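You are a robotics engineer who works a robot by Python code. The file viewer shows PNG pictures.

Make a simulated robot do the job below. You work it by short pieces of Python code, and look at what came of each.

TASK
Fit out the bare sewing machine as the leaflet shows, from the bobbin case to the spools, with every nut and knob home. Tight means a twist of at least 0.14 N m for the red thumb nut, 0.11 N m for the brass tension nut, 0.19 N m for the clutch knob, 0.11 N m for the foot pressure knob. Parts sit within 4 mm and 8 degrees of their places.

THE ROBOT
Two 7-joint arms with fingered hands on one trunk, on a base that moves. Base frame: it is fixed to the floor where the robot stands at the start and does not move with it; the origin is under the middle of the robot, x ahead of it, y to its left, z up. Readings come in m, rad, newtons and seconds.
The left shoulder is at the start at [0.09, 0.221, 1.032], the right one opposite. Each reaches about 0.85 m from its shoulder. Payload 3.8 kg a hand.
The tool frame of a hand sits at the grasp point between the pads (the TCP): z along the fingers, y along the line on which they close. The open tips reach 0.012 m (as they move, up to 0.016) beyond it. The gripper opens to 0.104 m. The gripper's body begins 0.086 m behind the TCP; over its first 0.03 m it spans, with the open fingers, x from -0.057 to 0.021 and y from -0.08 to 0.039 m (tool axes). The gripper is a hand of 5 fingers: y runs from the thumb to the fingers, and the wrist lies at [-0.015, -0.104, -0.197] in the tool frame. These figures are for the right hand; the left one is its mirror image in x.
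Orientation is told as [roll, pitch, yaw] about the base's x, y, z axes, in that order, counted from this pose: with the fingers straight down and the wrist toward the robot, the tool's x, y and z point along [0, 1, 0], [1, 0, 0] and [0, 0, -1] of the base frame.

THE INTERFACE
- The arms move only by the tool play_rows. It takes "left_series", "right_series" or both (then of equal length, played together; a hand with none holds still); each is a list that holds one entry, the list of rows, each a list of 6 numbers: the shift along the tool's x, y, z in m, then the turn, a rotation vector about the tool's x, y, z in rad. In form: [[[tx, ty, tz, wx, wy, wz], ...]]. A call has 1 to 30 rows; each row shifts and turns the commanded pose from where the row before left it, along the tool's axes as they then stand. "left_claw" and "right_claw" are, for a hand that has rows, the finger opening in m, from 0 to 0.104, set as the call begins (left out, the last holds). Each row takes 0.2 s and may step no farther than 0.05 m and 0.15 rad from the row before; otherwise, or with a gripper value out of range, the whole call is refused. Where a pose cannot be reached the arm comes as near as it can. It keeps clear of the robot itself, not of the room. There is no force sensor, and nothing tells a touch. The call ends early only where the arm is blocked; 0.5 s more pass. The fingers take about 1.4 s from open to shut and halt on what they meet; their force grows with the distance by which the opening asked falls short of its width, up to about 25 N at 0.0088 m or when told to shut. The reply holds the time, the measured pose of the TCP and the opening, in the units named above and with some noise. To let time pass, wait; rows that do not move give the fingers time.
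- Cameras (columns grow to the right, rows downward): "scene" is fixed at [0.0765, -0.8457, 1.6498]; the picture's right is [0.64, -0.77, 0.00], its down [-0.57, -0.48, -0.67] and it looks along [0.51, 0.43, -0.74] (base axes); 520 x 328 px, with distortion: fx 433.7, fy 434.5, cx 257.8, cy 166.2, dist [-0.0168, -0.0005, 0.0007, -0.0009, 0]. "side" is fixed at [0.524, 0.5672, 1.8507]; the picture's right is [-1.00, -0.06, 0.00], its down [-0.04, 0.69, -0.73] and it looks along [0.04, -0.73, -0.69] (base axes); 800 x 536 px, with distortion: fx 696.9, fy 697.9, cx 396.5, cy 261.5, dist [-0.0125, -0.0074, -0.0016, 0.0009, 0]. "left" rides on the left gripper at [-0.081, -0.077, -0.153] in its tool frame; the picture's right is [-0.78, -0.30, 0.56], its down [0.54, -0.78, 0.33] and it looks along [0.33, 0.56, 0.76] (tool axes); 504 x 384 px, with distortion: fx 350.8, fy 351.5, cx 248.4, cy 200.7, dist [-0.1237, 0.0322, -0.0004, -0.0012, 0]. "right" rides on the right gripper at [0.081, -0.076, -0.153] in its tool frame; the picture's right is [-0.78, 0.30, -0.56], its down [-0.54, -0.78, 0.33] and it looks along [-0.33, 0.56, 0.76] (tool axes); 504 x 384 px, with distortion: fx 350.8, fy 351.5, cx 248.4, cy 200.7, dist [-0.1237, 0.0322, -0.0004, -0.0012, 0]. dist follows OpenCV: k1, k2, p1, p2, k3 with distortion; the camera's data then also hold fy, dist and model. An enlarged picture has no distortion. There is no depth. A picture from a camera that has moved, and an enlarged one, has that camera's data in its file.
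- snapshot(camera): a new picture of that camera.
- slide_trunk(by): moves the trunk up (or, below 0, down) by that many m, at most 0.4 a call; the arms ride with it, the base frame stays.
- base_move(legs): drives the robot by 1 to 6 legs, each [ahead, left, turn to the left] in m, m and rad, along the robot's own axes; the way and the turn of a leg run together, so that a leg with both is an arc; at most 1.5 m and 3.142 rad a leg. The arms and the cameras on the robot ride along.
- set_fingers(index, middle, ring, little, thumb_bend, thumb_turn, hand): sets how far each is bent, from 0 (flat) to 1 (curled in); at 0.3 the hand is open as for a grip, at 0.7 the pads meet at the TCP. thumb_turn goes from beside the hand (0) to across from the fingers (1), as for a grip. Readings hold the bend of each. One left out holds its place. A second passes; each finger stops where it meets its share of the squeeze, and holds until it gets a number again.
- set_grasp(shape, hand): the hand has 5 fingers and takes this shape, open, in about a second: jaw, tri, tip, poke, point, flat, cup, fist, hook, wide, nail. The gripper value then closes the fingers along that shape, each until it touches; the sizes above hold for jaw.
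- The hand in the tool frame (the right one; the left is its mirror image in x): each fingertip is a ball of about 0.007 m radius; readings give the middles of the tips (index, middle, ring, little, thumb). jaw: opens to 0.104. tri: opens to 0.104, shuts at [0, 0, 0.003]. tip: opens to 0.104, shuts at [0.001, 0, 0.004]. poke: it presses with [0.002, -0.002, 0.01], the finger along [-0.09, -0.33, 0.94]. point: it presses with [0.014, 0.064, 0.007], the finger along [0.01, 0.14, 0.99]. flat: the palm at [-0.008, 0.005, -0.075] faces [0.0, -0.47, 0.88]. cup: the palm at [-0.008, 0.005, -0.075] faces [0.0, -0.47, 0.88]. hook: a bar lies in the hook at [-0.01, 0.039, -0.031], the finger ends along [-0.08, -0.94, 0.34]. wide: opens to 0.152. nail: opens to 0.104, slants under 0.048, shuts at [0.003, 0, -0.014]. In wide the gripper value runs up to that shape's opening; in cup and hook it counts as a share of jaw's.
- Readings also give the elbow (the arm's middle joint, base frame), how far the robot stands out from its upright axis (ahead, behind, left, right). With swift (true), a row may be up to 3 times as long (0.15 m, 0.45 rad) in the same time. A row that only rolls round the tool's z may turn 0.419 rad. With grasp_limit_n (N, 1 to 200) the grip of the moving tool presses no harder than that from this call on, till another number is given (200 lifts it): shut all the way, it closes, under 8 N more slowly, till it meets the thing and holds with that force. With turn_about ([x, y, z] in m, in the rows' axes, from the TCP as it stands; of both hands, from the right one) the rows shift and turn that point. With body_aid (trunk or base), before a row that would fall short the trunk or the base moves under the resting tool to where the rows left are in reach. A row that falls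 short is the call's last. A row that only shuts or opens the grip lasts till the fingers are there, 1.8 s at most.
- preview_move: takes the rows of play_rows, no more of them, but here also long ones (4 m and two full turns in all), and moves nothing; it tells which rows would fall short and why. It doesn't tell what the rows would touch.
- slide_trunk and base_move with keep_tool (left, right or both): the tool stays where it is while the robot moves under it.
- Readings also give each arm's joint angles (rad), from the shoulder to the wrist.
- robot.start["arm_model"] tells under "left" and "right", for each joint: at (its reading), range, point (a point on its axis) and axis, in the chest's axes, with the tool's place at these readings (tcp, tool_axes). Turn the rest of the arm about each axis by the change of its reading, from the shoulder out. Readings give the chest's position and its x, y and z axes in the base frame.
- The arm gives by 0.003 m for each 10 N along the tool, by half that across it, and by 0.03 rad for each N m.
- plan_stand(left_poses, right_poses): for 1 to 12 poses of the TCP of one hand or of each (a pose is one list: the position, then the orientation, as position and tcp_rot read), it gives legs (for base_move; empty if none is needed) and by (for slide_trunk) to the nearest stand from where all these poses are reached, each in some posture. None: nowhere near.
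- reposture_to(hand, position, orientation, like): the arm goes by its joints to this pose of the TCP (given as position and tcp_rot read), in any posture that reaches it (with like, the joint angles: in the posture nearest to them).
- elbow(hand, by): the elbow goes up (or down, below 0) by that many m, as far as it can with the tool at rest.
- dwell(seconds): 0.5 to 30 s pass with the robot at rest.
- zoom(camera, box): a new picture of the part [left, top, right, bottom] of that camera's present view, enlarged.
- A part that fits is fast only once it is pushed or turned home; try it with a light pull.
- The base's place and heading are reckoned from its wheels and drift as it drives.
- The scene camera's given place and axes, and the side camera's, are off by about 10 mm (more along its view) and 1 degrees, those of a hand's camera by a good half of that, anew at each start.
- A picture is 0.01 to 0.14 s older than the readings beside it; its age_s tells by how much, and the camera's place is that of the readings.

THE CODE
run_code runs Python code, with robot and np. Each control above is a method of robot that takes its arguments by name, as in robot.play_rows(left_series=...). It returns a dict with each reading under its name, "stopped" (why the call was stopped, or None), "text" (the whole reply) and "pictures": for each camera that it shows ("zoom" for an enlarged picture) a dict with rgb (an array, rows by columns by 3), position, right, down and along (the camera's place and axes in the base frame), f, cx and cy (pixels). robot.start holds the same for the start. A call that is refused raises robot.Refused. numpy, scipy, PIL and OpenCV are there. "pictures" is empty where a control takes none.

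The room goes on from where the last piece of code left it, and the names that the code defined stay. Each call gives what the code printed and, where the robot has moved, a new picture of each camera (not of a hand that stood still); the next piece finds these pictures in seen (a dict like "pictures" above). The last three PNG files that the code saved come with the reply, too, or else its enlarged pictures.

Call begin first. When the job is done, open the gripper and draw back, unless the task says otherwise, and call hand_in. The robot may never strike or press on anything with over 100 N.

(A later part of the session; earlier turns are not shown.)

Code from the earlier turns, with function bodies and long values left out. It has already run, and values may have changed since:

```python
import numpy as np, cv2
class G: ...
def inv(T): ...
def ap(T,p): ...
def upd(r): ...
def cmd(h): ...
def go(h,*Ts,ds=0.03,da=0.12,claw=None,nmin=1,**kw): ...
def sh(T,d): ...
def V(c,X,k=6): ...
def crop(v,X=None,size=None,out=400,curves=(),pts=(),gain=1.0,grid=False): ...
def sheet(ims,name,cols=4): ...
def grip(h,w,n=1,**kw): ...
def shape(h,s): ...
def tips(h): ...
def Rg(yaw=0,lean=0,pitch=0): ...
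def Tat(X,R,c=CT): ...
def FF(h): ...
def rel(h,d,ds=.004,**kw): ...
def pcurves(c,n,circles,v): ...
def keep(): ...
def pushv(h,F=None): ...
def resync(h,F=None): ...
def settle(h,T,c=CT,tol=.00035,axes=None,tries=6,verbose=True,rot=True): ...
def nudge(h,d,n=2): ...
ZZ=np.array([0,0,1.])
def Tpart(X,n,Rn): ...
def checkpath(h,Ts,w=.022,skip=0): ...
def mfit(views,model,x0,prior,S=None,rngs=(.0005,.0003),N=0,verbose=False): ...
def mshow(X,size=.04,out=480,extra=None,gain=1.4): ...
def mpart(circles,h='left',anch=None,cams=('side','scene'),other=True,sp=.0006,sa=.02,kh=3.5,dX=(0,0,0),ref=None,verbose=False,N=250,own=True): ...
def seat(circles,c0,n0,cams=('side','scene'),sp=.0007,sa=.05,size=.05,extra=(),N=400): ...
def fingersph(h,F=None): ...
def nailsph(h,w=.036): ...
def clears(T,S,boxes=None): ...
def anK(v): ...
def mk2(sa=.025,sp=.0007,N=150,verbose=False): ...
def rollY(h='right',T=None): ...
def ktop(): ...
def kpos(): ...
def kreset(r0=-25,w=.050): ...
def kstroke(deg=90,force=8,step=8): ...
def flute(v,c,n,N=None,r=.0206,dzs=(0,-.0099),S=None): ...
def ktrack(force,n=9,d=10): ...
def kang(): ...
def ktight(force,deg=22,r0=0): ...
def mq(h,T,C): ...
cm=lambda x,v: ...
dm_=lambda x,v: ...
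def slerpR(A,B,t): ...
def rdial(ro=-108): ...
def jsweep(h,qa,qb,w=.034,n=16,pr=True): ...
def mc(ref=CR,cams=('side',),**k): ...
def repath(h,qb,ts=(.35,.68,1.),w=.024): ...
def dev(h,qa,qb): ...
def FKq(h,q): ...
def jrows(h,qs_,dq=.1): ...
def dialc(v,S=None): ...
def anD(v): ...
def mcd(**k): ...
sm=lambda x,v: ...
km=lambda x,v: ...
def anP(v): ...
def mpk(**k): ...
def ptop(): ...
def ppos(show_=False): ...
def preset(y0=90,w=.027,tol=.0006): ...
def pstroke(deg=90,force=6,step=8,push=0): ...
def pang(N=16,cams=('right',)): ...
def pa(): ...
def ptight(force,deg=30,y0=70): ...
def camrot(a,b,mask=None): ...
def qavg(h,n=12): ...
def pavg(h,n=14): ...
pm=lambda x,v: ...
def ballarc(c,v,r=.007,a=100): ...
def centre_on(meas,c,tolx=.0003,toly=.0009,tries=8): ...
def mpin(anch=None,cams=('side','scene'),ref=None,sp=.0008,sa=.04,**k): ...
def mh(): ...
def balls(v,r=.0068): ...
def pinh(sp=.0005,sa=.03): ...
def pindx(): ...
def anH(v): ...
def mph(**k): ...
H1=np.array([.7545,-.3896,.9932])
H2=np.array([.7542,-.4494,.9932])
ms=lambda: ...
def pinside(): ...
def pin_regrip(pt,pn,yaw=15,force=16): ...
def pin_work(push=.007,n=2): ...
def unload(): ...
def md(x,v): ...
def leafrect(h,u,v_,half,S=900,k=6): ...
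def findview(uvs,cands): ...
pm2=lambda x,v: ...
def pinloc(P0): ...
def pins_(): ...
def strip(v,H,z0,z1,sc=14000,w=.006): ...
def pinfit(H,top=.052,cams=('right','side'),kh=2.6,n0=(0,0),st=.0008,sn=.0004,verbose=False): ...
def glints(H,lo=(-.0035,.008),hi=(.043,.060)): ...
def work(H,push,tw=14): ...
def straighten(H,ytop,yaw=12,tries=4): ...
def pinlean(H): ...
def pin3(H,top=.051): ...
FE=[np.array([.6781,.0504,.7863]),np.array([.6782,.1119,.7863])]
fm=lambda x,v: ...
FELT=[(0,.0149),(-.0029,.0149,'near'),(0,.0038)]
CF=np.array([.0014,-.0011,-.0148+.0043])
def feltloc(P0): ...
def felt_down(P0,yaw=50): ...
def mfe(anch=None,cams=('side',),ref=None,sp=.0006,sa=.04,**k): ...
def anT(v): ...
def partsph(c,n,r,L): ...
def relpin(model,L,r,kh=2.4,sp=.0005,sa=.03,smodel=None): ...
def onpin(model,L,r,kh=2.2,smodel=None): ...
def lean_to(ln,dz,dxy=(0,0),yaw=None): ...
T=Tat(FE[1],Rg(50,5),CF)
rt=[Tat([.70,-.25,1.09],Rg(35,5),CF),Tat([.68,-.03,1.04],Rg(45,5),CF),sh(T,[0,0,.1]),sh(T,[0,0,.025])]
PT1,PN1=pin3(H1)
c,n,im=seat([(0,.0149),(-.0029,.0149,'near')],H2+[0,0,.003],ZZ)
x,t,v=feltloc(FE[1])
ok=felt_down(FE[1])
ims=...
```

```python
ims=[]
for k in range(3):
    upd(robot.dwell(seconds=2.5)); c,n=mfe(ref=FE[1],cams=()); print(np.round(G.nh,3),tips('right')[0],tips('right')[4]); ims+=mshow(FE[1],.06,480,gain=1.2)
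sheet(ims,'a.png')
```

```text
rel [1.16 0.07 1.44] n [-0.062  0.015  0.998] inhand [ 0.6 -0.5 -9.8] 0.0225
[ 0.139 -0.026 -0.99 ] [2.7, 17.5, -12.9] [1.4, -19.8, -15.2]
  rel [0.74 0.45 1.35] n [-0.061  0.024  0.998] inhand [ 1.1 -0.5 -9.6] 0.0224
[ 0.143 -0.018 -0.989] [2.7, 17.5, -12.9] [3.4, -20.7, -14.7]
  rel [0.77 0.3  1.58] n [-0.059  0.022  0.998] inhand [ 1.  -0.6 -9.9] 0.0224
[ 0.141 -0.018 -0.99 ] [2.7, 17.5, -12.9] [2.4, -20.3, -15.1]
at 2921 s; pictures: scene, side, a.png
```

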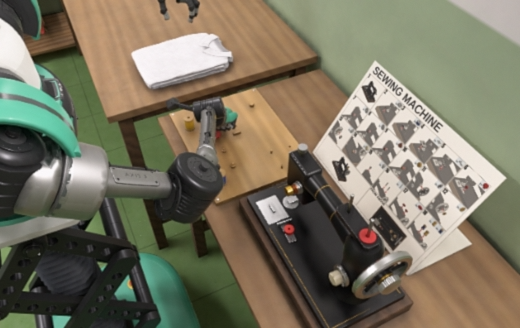

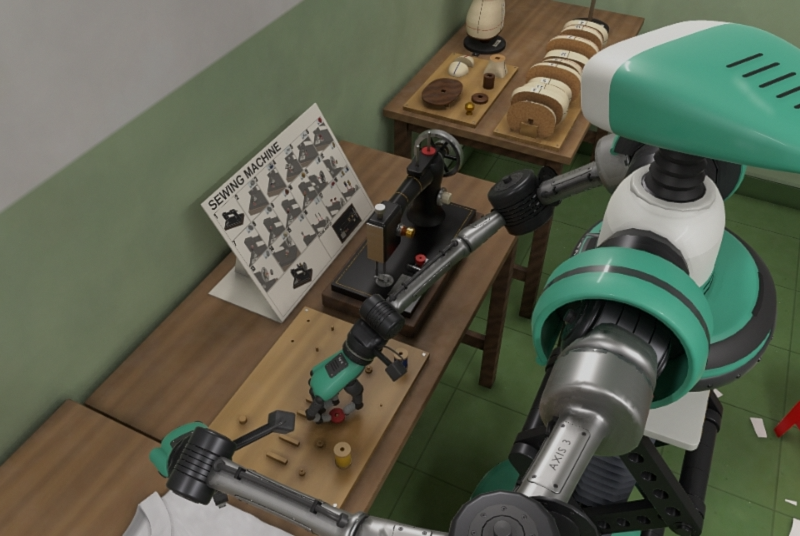

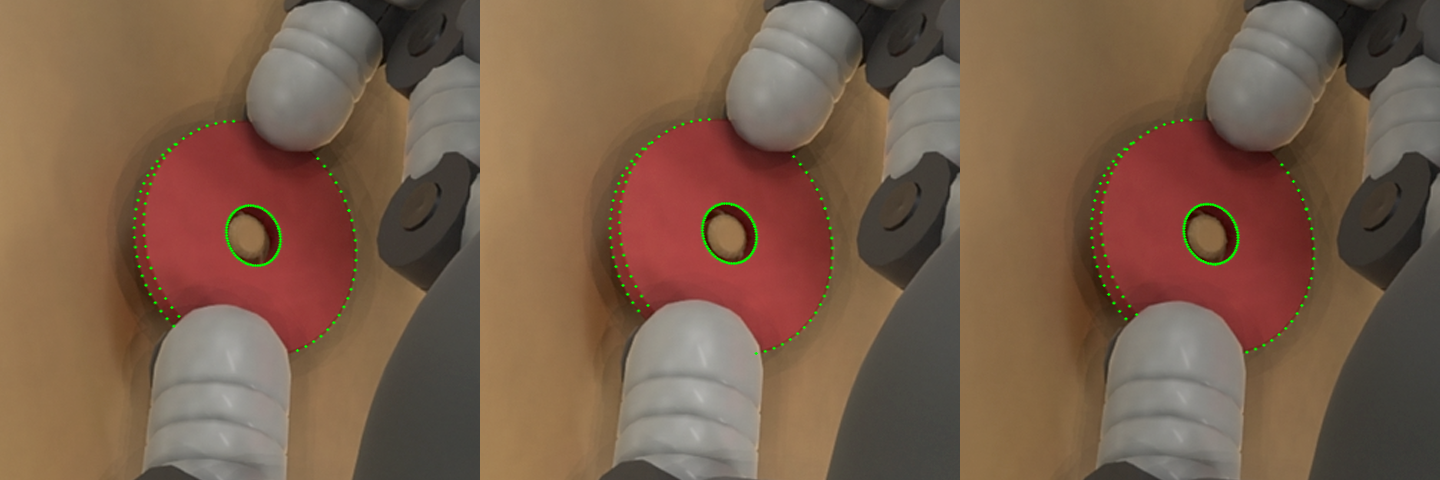

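```python
rel('right',[0,0,.008],ds=.002); upd(robot.dwell(seconds=1.5)); ch0=G.ch.copy(); nh0=G.nh.copy()
c,n=mfe(ref=FE[1],cams=()); print(np.round(G.nh,3))
G.H=H1; G.PT=PT1; G.PN=PN1
if np.linalg.norm(G.ch-ch0)<.001 and np.linalg.norm(G.nh-nh0)<.1:
    Tq=Tpart(PT1+[0,0,.003+.012],ZZ,Rg(38,8))
    rt=[sh(cmd('right'),[0,0,.06]),Tat([.67,-.03,1.04],Rg(45,5),CF),Tat([.69,-.25,1.085],Rg(40,5),CF),sh(Tq,[0,0,.02]),Tq]
    checkpath('right',rt,.03); go('right',*rt,ds=.025)
    o=relpin(FELT,.003,.0149); sheet(G.ims,'a.png')
```

```text
rel [0.18 0.62 9.48] n [-0.055  0.021  0.998] inhand [  1.2  -0.7 -10.2] 0.0224
[ 0.137 -0.017 -0.99 ]
marg 0.42 clear (0.0093, [0, -22, 4]) arm 0.138 hh 0.238 [ 1.15  1.23 -1.01  1.58  1.77 -1.14 -0.38]
  mouth-top [ 1.79  3.42 11.35] lat [1.99 3.21] raw [ 3.2  0.4 10.6] pin moved -3.1 [-0.2  0.4] n [0.001 0.    1.   ] ch [  1.2  -0.6 -10.2] 76
at 2930 s; pictures: scene, right, side, a.png
```

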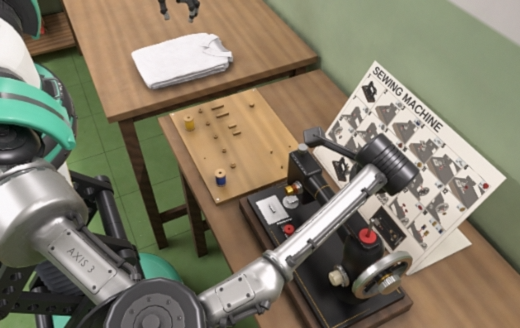

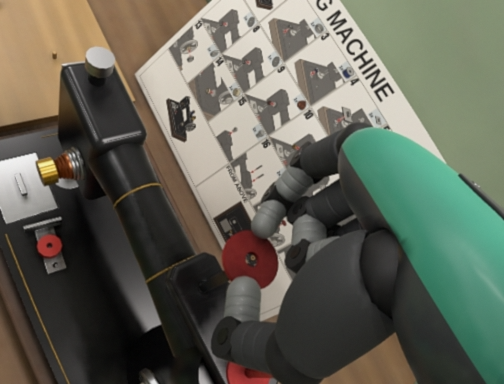

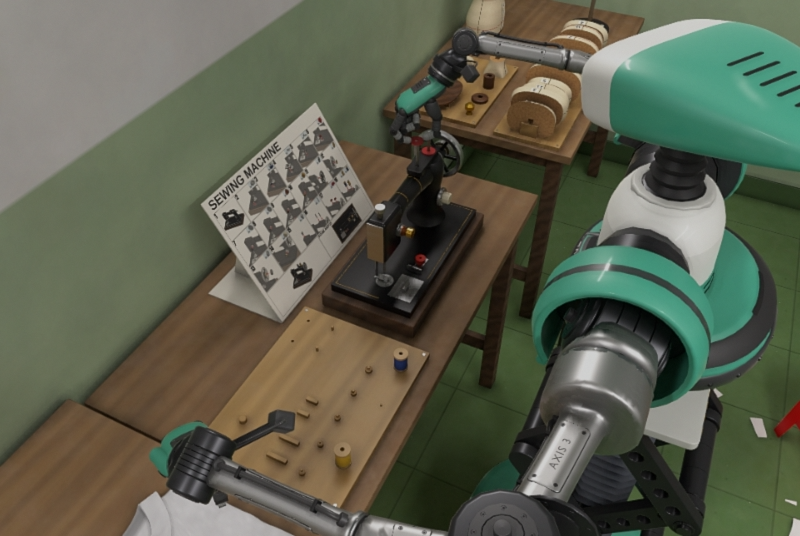

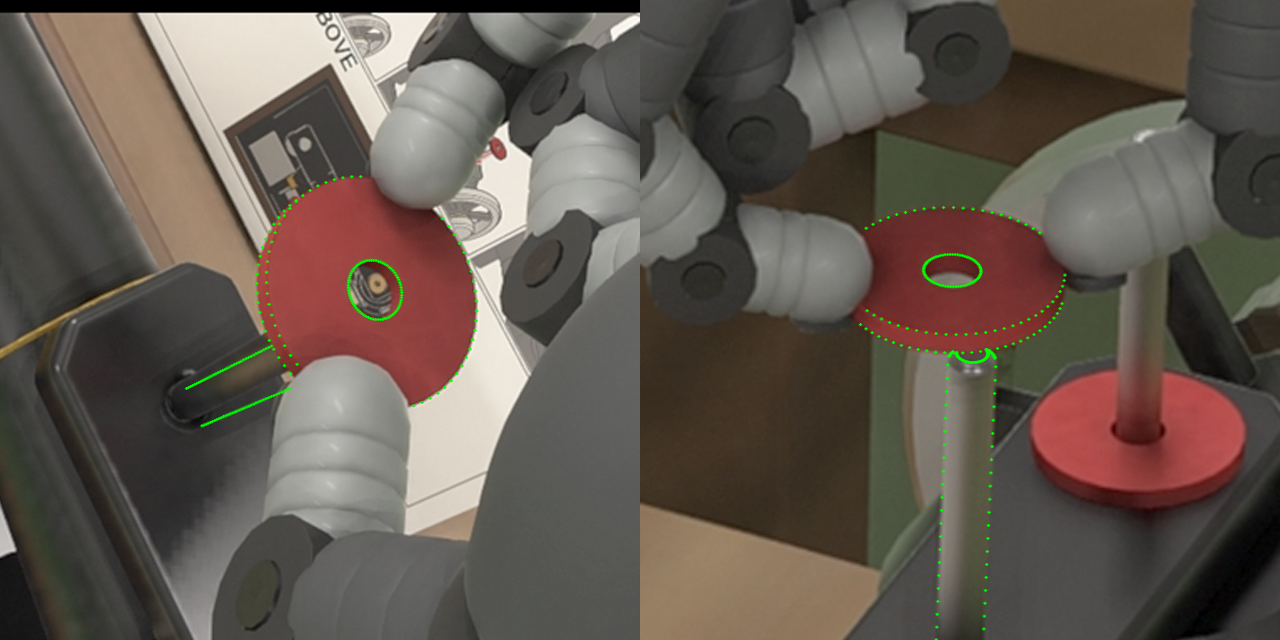

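```python
rel('right',[-.0021,-.0015,-.0085],ds=.002); o=relpin(FELT,.003,.0149)
sheet(G.ims+[crop(V('right',G.c,6),G.c,.022,640,gain=1.3,pts=[G.c-G.n*.003,G.c-G.n*.005,G.c-G.n*.007])],'a.png')
```

```text
mouth-top [-1.39  1.03  3.48] lat [-1.33  0.96] raw [-1.  -1.2  2.6] pin moved -2.4 [-0.3 -0. ] n [0.003 0.008 1.   ] ch [  1.2  -0.7 -10.2] 40
at 2931 s; pictures: scene, right, side, a.png
```

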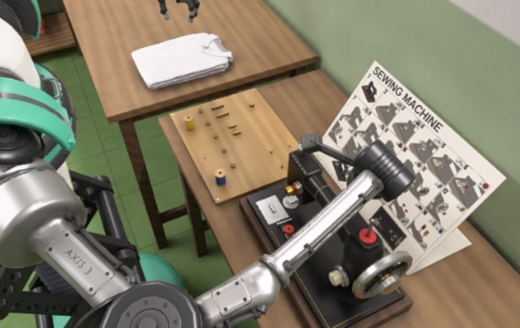

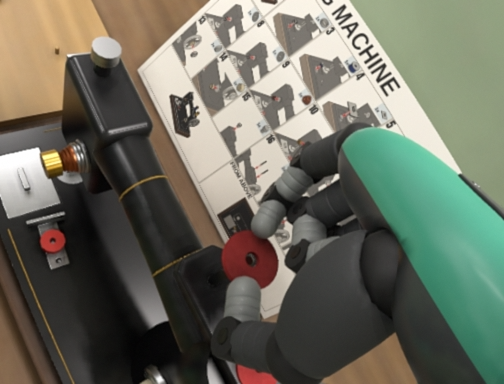

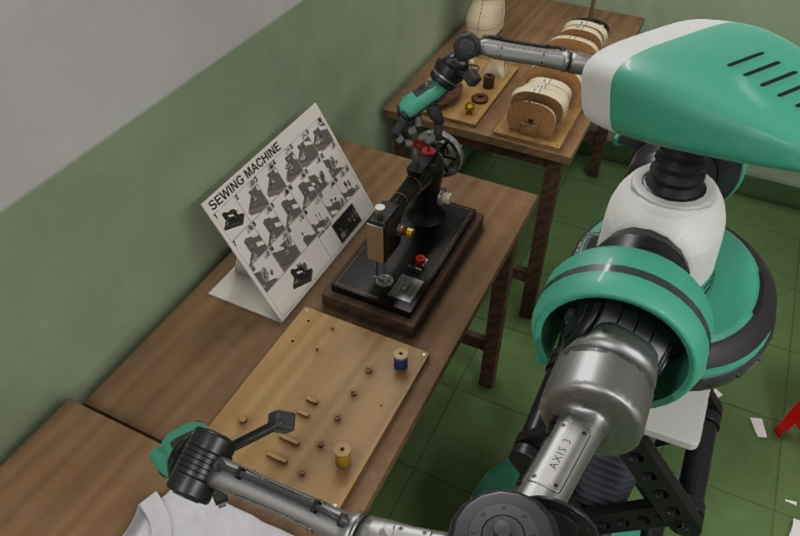

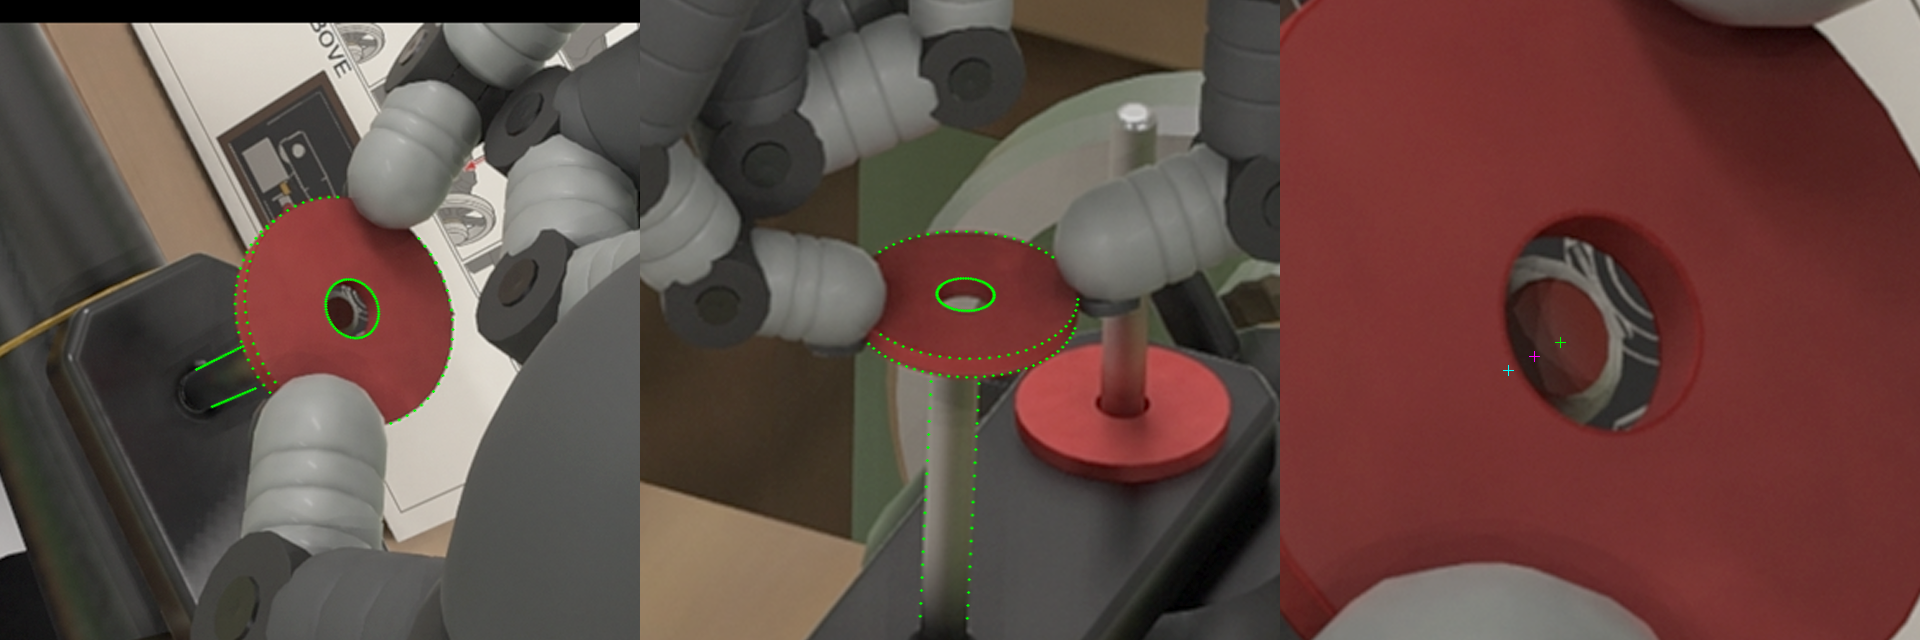

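```python
nudge('right',[.001,0,0]); o=relpin(FELT,.003,.0149); ims=[]; ch0=G.ch.copy(); nh0=G.nh.copy()
for k in range(3):
    if abs(o[0])>.0009: nudge('right',[-o[0]*.7,0,0]); o=relpin(FELT,.003,.0149)
for k in range(4):
    if abs(o[0])>.0012: print('off'); break
    rel('right',[-o[0]*.4,0,-.002],ds=.001); o=relpin(FELT,.003,.0149); ims.append(crop(V('right',G.c,6),G.c,.03,400,gain=1.3))
    if np.linalg.norm(G.ch-ch0)>.0009 or np.linalg.norm(G.nh-nh0)>.06: print('touch'); break
sheet(ims+[cv2.resize(G.ims[1],(400,400))],'a.png',5)
```

```text
mouth-top [ 0.37 -1.65  1.55] lat [ 0.39 -1.68] raw [ 0.3 -2.2  2.3] pin moved -0.5 [-0.3 -0. ] n [0.002 0.007 1.   ] ch [  1.2  -0.7 -10.2] 47
  mouth-top [ 0.45 -2.    0.09] lat [ 0.45 -2.  ] raw [ 0.3 -2.   1.2] pin moved 0.1 [-0.4  0. ] n [-0.009 -0.032  0.999] ch [  0.6  -1.4 -10.1] 44
  mouth-top [ 0.09 -1.11 -2.4 ] lat [ 0.04 -1.07] raw [-0.4 -0.9 -2.1] pin moved 0.3 [-0.6  0. ] n [-0.018 -0.037  0.999] ch [ 1.2 -1.2 -9.9] 31
  mouth-top [ 0.4  -1.2  -4.07] lat [ 0.33 -1.12] raw [-1.  -1.7 -3.9] pin moved -0.4 [-1.  0.] n [-0.021 -0.044  0.999] ch [ 1.1 -1.2 -9.9] 25
  mouth-top [-0.25  0.53 -3.61] lat [-0.32  0.6 ] raw [-0.4 -1.6 -5.3] pin moved -3.1 [-1.1 -1. ] n [-0.022 -0.043  0.999] ch [ 1.2 -1.2 -9.9] 24
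at 2935 s; pictures: scene, right, side, a.png
```

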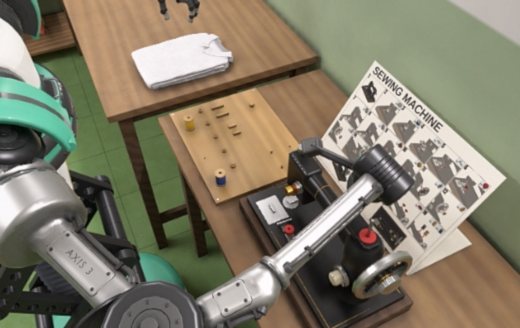

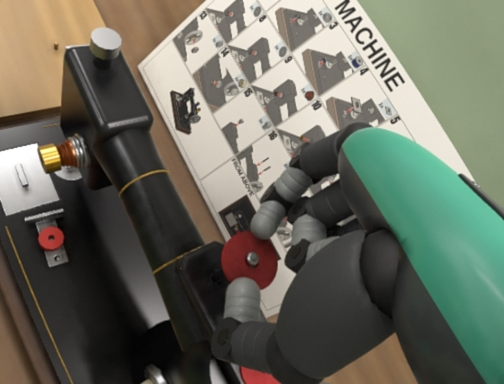

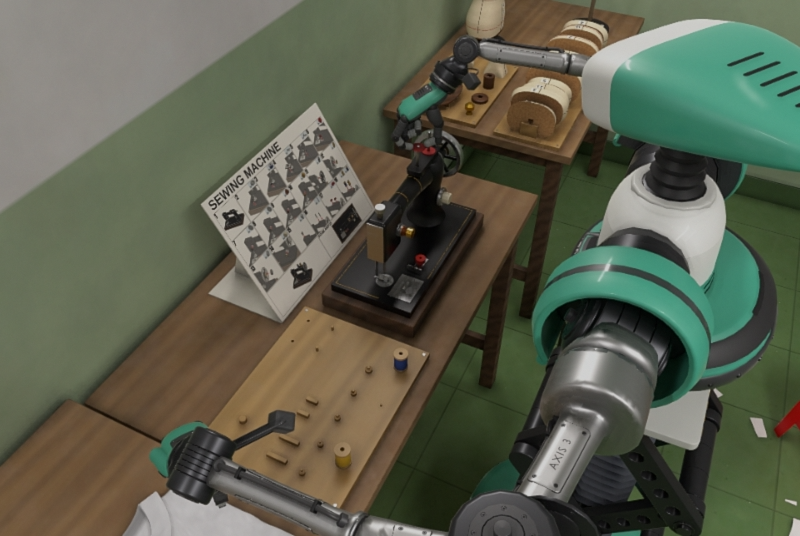

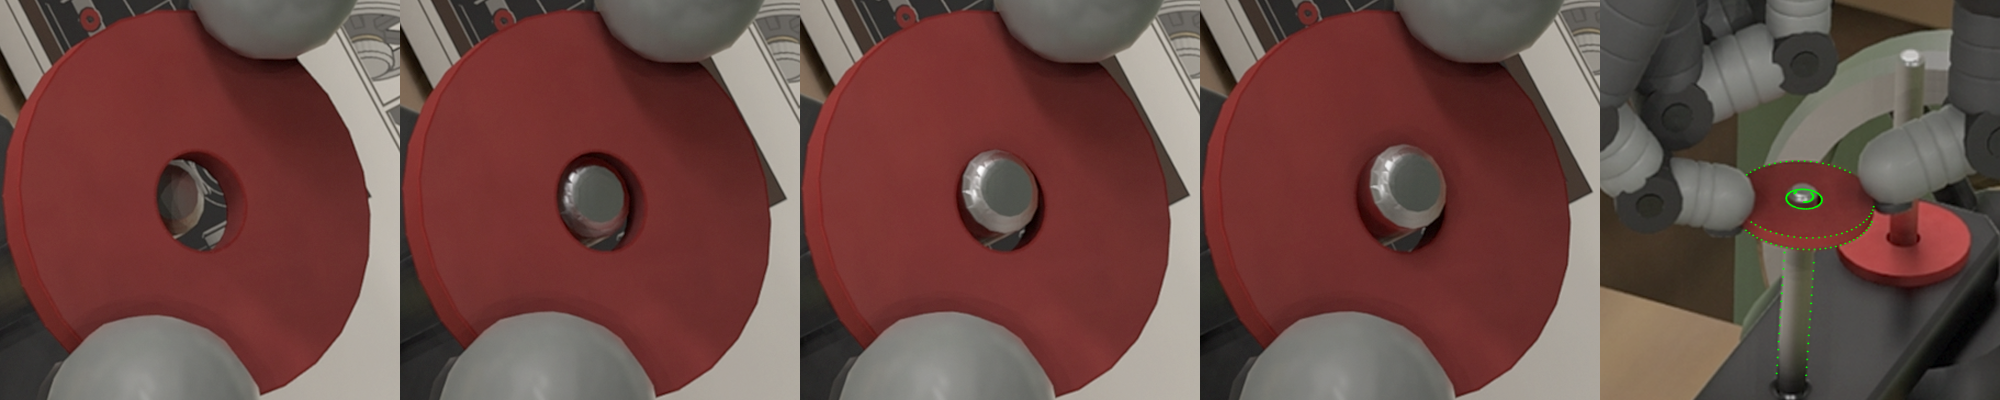

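```python
bx=[b for b in G.box if not (abs(b[0][0]-.751)<1e-6 and abs(b[0][1]+.393)<1e-6) and not (abs(b[0][0]-.737)<1e-6)]
print([clears(lean_to(2,-d),nailsph('right',.03),bx) for d in (.01,.02,.03,.045)])
go('right',lean_to(.5,-.009,(.0009,.0005)),ds=.0025); o,z,tl=onpin(FELT,.003,.0149); ims=G.ims
for zt,ln in ((.029,.5),(.019,.5),(.011,.5),(.0055,0)):
    if np.linalg.norm(o)>.0015 or abs(G.n[2])<.98: print('stop'); break
    go('right',lean_to(ln,zt-z,o*.8+tl*(zt-z)-tl*z*.4),ds=.002); o,z,tl=onpin(FELT,.003,.0149); ims=ims+G.ims
sheet(ims[-4:],'a.png',2); print(np.round(pushv('right')*1000,1))
```

```text
[(0.0273, [-45, -1, -50]), (0.0229, [-45, -6, -59]), (0.0187, [-45, -6, -59]), (0.0093, [2, 22, -14])]
  z 39.1 side z 38.9 pin-felt [-0.58 -0.21] pin tilt [-0.005 -0.009] n [-0.012 -0.05   0.999] ch [ 1.2 -1.2 -9.9]
  z 29.9 side z 29.1 pin-felt [ 0.4  -0.16] pin tilt [-0.024 -0.   ] n [ 0.019 -0.044  0.999] ch [ 1.4 -1.  -9.9]
  z 18.3 side z 18.0 pin-felt [-0.55  0.19] pin tilt [-0.01   0.009] n [ 0.036 -0.043  0.998] ch [ 1.4 -1.  -9.8]
  z 12.3 side z 11.5 pin-felt [ 0.26 -0.29] pin tilt [-0.012  0.009] n [ 0.039 -0.047  0.998] ch [ 1.4 -0.9 -9.9]
  z 6.2 side z 6.5 pin-felt [-0.4  -0.44] pin tilt [-0.01   0.009] n [ 0.045 -0.012  0.999] ch [  1.7  -0.3 -10.1]
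[-0.4  0.1  0.5]
at 2942 s; pictures: scene, right, side, a.png
```

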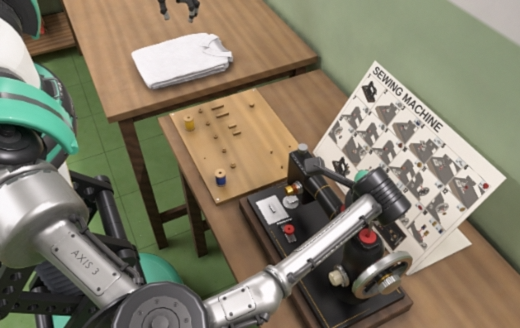

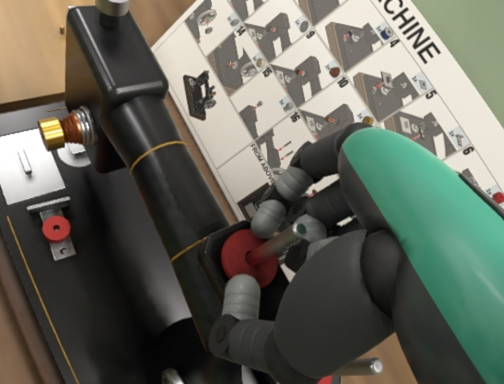

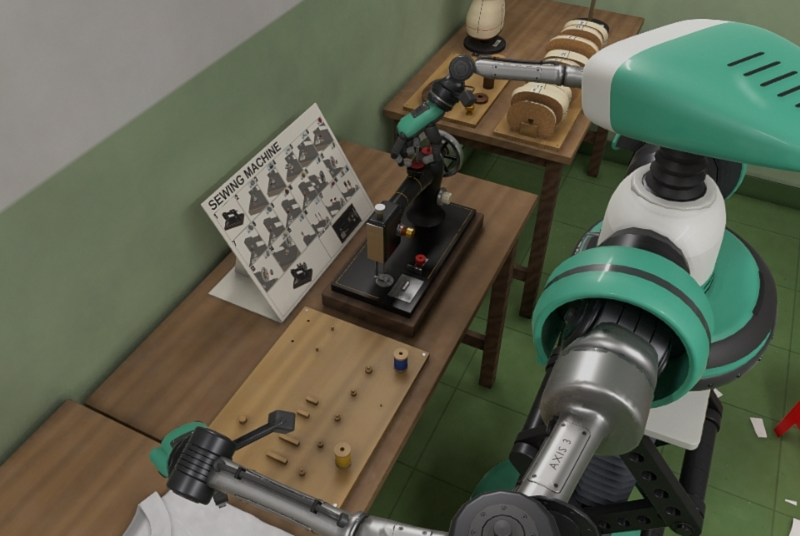

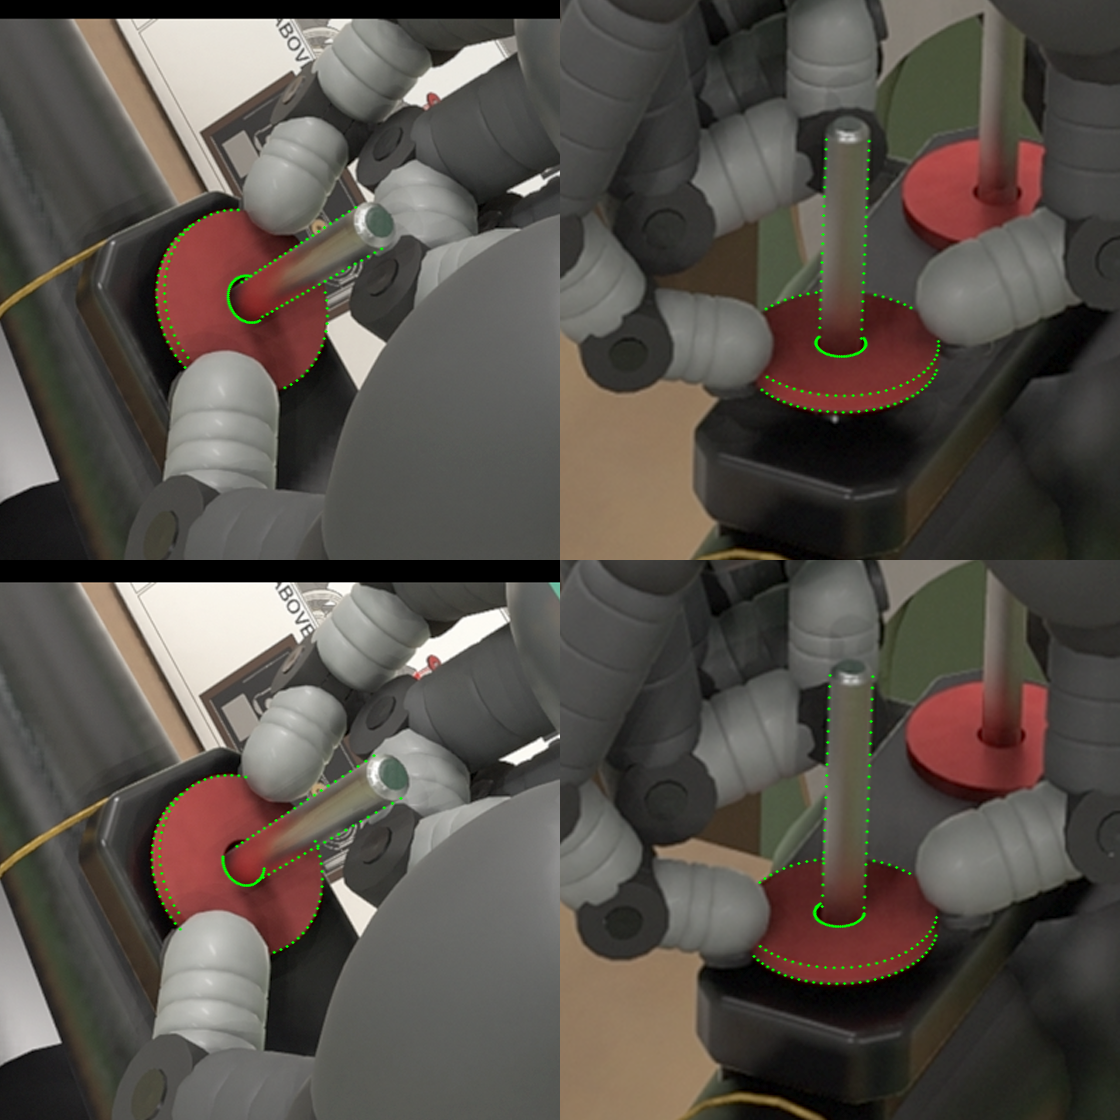

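```python
rel('right',[-.0003,-.0003,-.0016],ds=.001); print(np.round(pushv('right')*1000,1))
grip('right',.034); upd(robot.dwell(seconds=.5))
ims=[crop(V('side',H1),H1+[0,0,.015],.085,480,gain=1.3)]
resync('right'); rel('right',[0,0,.012],ds=.003); rel('right',[0,0,.06],ds=.01)
go('right',Tat([.70,-.25,1.09],Rg(40,5),CF),Tat([.67,-.03,1.03],Rg(55),CF))
shape('right','tri'); grip('right',.042,grasp_limit_n=6); print(tips('right'))
PT1,PN1=pin3(H1); ims+=mshow(H1+[0,0,.025],.065,480); PT2,PN2=pin3(H2)
c,n,im=seat([(0,.0149),(-.0029,.0149,'near')],H1+[0,0,.003],ZZ); ims+=im[:1]
SB=np.array([.6273,-.0484,.8145]); SY=np.array([.6278,.1852,.8142])
for X in (SB,SY):
    for cc in ('side','scene'): ims.append(crop(V(cc,X-[0,0,.02]),X-[0,0,.02],.07,480,pts=[X]))
sheet(ims,'a.png',4); keep()
CS=np.array([0,-.0003,.0035])
for nm,X in (('blue',SB),('yellow',SY)):
  for yw in (30,45,60,75,90):
    T=Tat(X-[0,0,.012],Rg(yw),CS); print(nm,yw,end=' '); checkpath('right',[sh(T,[0,0,.1]),T],.042)
```

```text
[ 0.5 -0.3  0. ]
[[6.6, 27.4, 4.6], [-9.3, 28.4, 4.4], [-25.2, -7.2, -55.0], [-36.4, -7.8, -61.0], [-0.5, -29.2, 3.2]]
  fit [ 0.0529 -0.0006 -0.0001] [(48, 111, 0.18), (70, 143, 0.16)]
top 52.93 [-0.028 -0.004  1.   ] 1.6
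  fit [ 0.0511 -0.0002  0.0008] [(79, 127, 0.11), (58, 150, 0.21)]
top 51.07 [-0.008  0.038  0.999] 2.2
seat [-0.85 -0.32  0.46] n [-0.002  0.     1.   ] tilt 0.1
blue 30 marg 0.41 clear (0.0009, [0, -28, 4]) arm 0.151 hh 0.337 [ 0.87  0.59 -1.54  1.89  0.3  -1.02  1.03]
blue 45 marg 0.44 clear (-0.0012, [0, -28, 4]) arm 0.126 hh 0.336 [ 0.88  0.63 -1.51  1.86  0.49 -0.85  0.68]
blue 60 marg 0.5 clear (0.0013, [0, 28, 4]) arm 0.099 hh 0.335 [ 0.91  0.64 -1.51  1.81  0.77 -0.73  0.25]
blue 75 marg 0.55 clear (0.0041, [0, 28, 4]) arm 0.072 hh 0.335 [ 0.94  0.62 -1.5   1.72  1.12 -0.71 -0.24]
blue 90 marg 0.56 clear (0.0051, [0, 28, 4]) arm 0.047 hh 0.334 [ 0.95  0.58 -1.46  1.62  1.4  -0.8  -0.7 ]
yellow 30 marg 0.19 clear (0.0014, [0, -28, 4]) arm 0.151 hh 0.137 [ 0.97 -0.21 -1.65  1.16  0.36 -1.05  1.14]
yellow 45 marg 0.25 clear (-0.0013, [0, -28, 4]) arm 0.151 hh 0.159 [ 0.98 -0.16 -1.63  1.18  0.49 -0.9   0.83]
yellow 60 marg 0.27 clear (0.001, [0, -28, 4]) arm 0.152 hh 0.157 [ 1.   -0.13 -1.61  1.15  0.72 -0.77  0.44]
yellow 75 marg 0.26 clear (0.0038, [0, -28, 4]) arm 0.153 hh 0.15 [ 1.01 -0.14 -1.58  1.07  1.03 -0.72 -0.06]
yellow 90 marg 0.21 clear (0.0047, [0, -28, 4]) arm 0.153 hh 0.143 [ 1.   -0.19 -1.51  0.92  1.32 -0.78 -0.59]
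at 2954 s; pictures: scene, right, side, a.png
```

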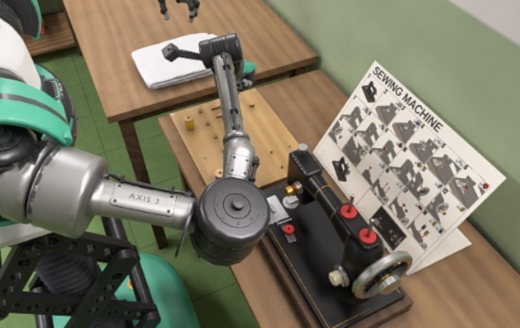

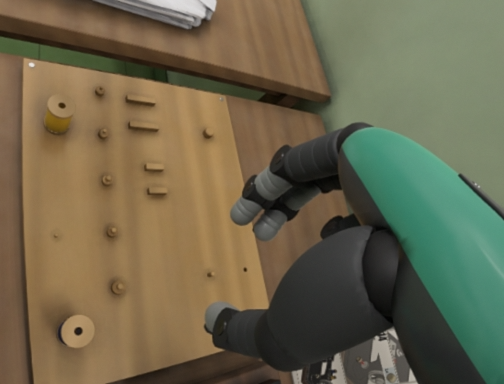

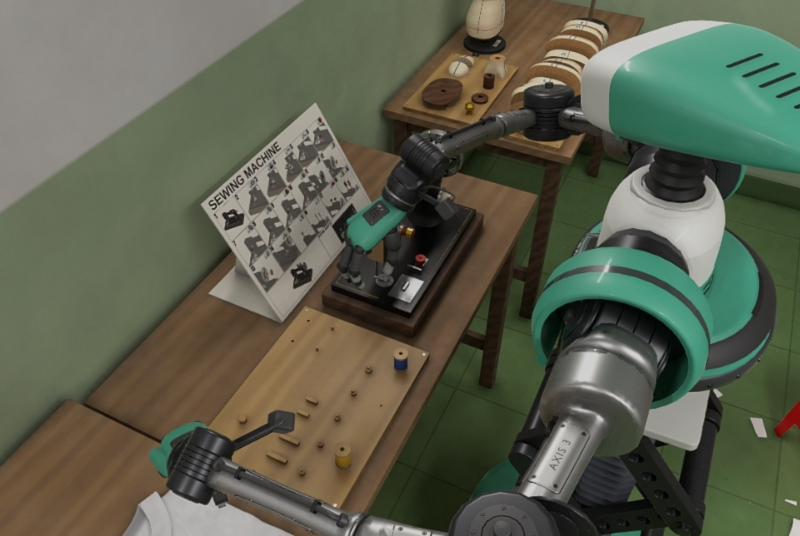

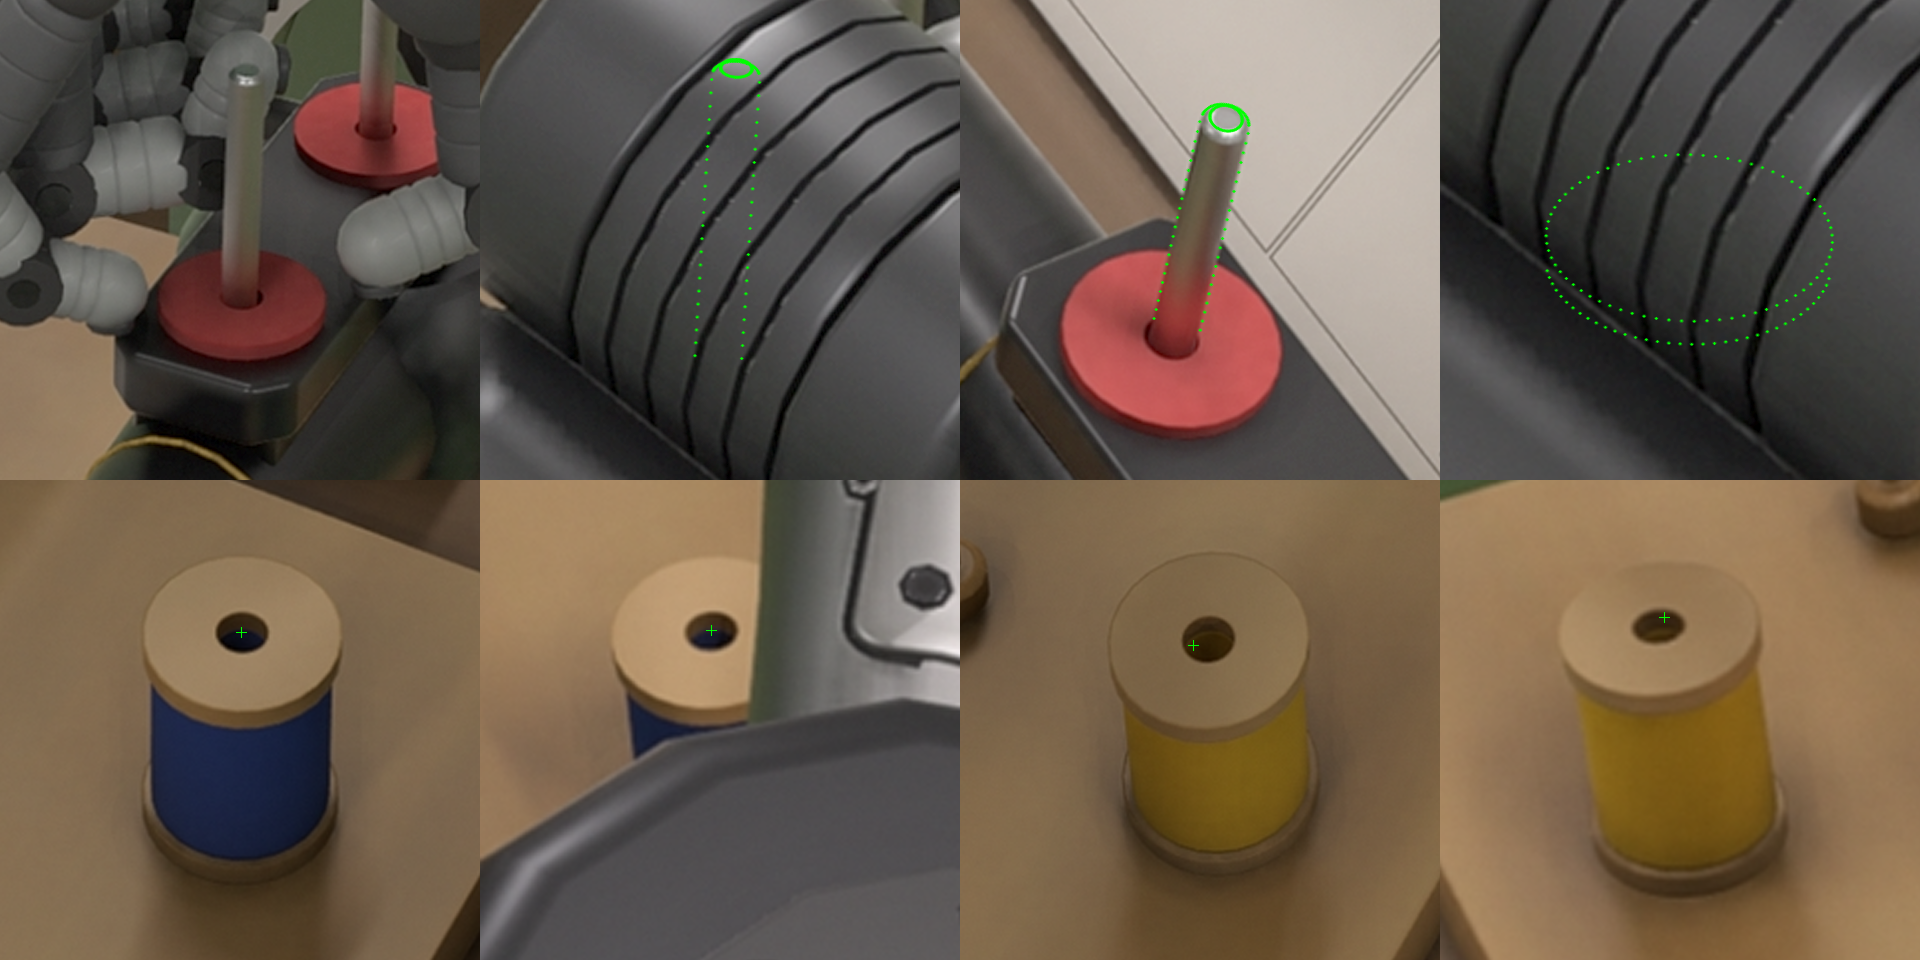

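```python
SY=np.array([.6255,.1835,.8143])
G.box=[b for b in G.box if not (abs(b[0][0]-.613)<1e-6 and abs(b[0][1]-.17)<1e-6)]
T=Tat(SY-[0,0,.014],Rg(60),CS)
rt=[sh(T,[0,0,.12]),sh(T,[0,0,.04])]; checkpath('right',rt,.042); go('right',*rt)
PT1,PN1=pin3(H1); PT2,PN2=pin3(H2); c,n,im=seat([(0,.0149),(-.0029,.0149,'near')],H1+[0,0,.003],ZZ)
spm=lambda x,v:pcurves(x[:3],ZZ,[(0,x[3]),(0,.0037),(-.003,x[3],'near'),(-.008,x[4],'side',-.024),(-x[5]+.003,x[3],'near'),(-x[5],x[3],'near')],v)
S=fingersph('right'); vs=[V('right',SY-[0,0,.015],2.6),V('side',SY-[0,0,.02])]; ims=[]
for vv in (vs[:1],vs[1:2]):
    x=mfit(vv,spm,np.r_[SY,.0143,.013,.040],[.001,.001,.0001,.0002,.0003,.0004],S,N=300,verbose=True); ims+=mshow(SY-[0,0,.018],.075,600,gain=1.2)
sheet(ims+im[:1],'a.png')
```

```text
marg 0.31 clear (0.0489, [0, 28, 4]) arm 0.175 hh 0.154 [ 1.05 -0.09 -1.58  1.27  0.74 -0.86  0.47]
  fit [ 0.0511 -0.0002  0.0003] [(115, 146, 0.09), (86, 146, 0.13)]
top 51.11 [-0.01   0.017  1.   ] 1.1
  fit [ 0.0512 -0.0002  0.0009] [(98, 141, 0.1), (78, 144, 0.14)]
top 51.23 [-0.011  0.043  0.999] 2.5
seat [-0.56 -0.05 -0.04] n [-0.  0.  1.] tilt 0.0
  fit [0.6255 0.1833 0.8145 0.0144 0.0131 0.0392] [(193, 280, 0.07)]
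  fit [0.6263 0.1835 0.8141 0.0142 0.0131 0.0397] [(173, 284, 0.1)]
at 2957 s; pictures: scene, right, side, a.png
```

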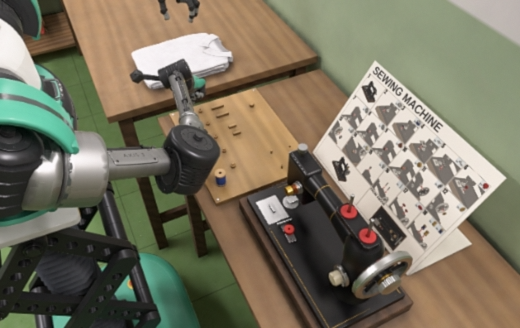

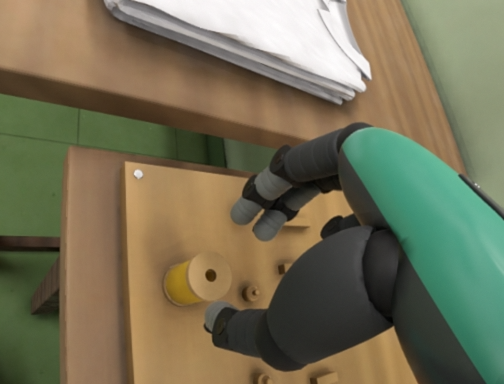

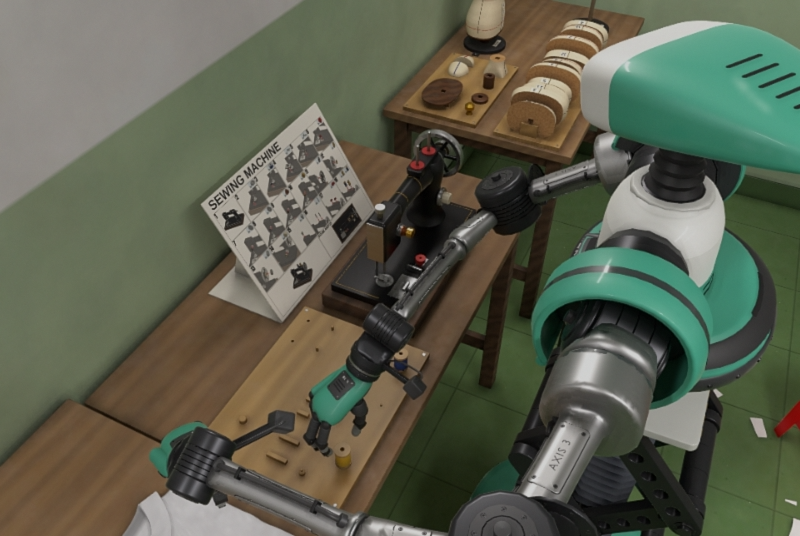

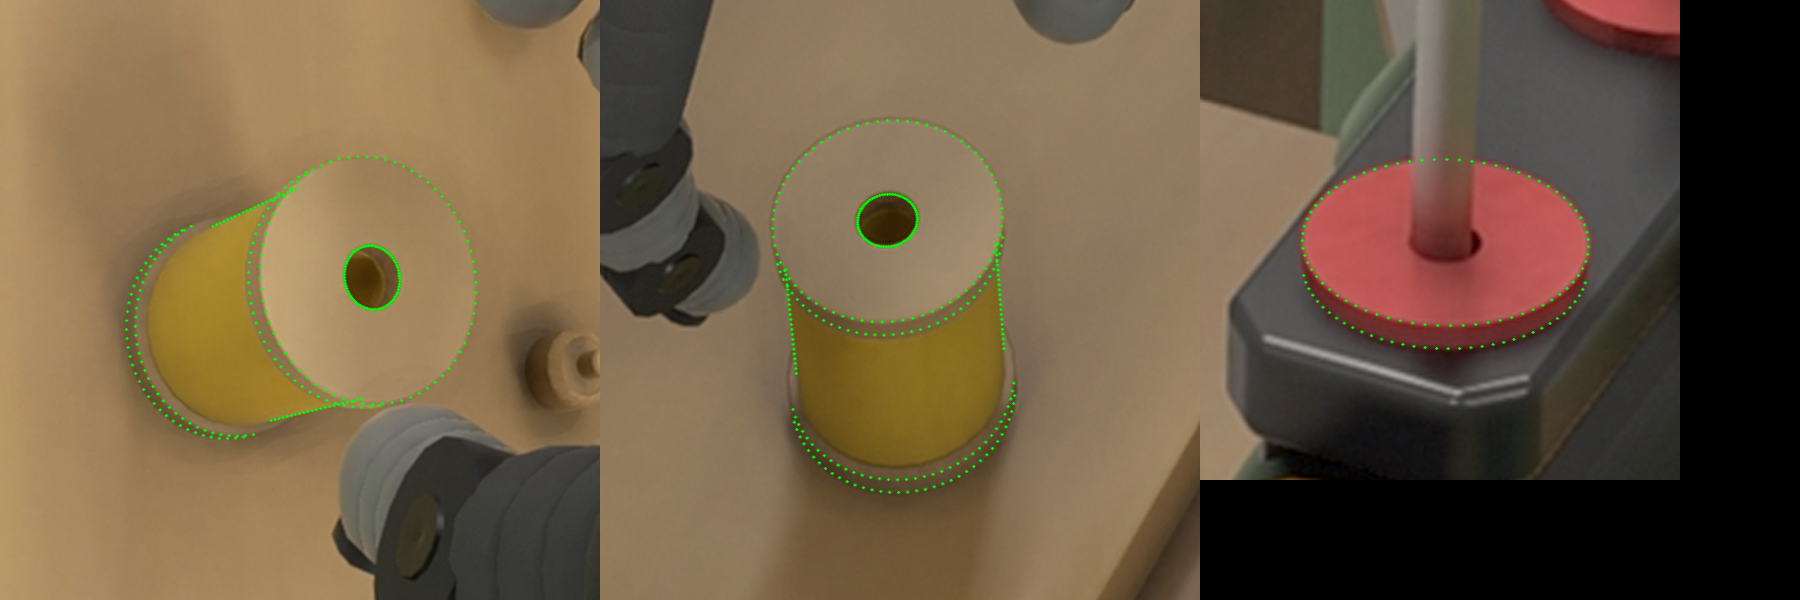

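```python
SPOOL=[(0,.0143),(0,.0037),(-.0035,.0143,'near'),(-.008,.0131,'side',-.024),(-.0365,.0131,'near'),(-.040,.0143,'near')]
CS=np.array([.0002,.0002,.0035-.014])
def sploc(P0):
    v=V('right',P0-[0,0,.015],2.4); S=fingersph('right',v['F'])
    x=mfit([v],lambda x,v:pcurves(np.r_[x[:2],P0[2]],ZZ,SPOOL,v),P0[:2],[.001,.001],S,N=200); x=np.r_[x,P0[2]]
    t=ap(inv(v['F']),x); print('in hand',np.round(t*1000,2)); return x,t,v
def msp(cams=('side',),ref=None,sp=.0006,sa=.025,**k):
    return mpart(SPOOL,'right',None,cams=cams,other=False,ref=ref,kh=2.3,N=300,sp=sp,sa=sa,**k)
def spool_pick(P0,yaw):
    T=Tat(P0,Rg(yaw),CS)
    go('right',sh(T,[0,0,.026]),ds=.005); settle('right',sh(T,[0,0,.026]),c=CS,tol=.0008,tries=3)
    go('right',T,ds=.005); settle('right',T,c=CS,tol=.0006,tries=3)
    ok=centre_on(lambda:sploc(P0)[1],CS,tolx=.0006,toly=.0007)
    if not ok: return False
    resync('right'); grip('right',0.0,grasp_limit_n=6); upd(robot.dwell(seconds=.5)); print(G.r['right_grip_width'],tips('right'))
    F=FF('right'); G.ch=ap(inv(F),P0); G.nh=F[:3,:3].T@ZZ; msp(cams=(),ref=P0); return True
SY=np.array([.6257,.1833,.8143]); print(spool_pick(SY,60))
sheet(mshow(SY-[0,0,.018],.075,600,gain=1.2)+[crop(V('side',SY),SY-[0,0,.018],.075,600,gain=1.2)],'a.png')
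```

```text
settled 2 [0.16 0.65 0.66] [-0.01  0.1  -0.18]
settled 2 [ 0.05  0.43 -0.13] [-0.23 -0.15  0.16]
in hand [ -0.88  -0.13 -10.63]
in hand [  0.71   0.09 -11.12]
0.0199 [[8.9, 16.5, 3.8], [-8.7, 17.3, 3.3], [-25.0, -7.0, -61.6], [-35.5, -6.2, -67.5], [0.2, -19.0, 3.2]]
  rel [-0.42  0.3  -0.17] n [-0.033  0.016  0.999] inhand [  1.3   0.2 -10.8] 0.0199
True
at 2964 s; pictures: scene, right, side, a.png
```

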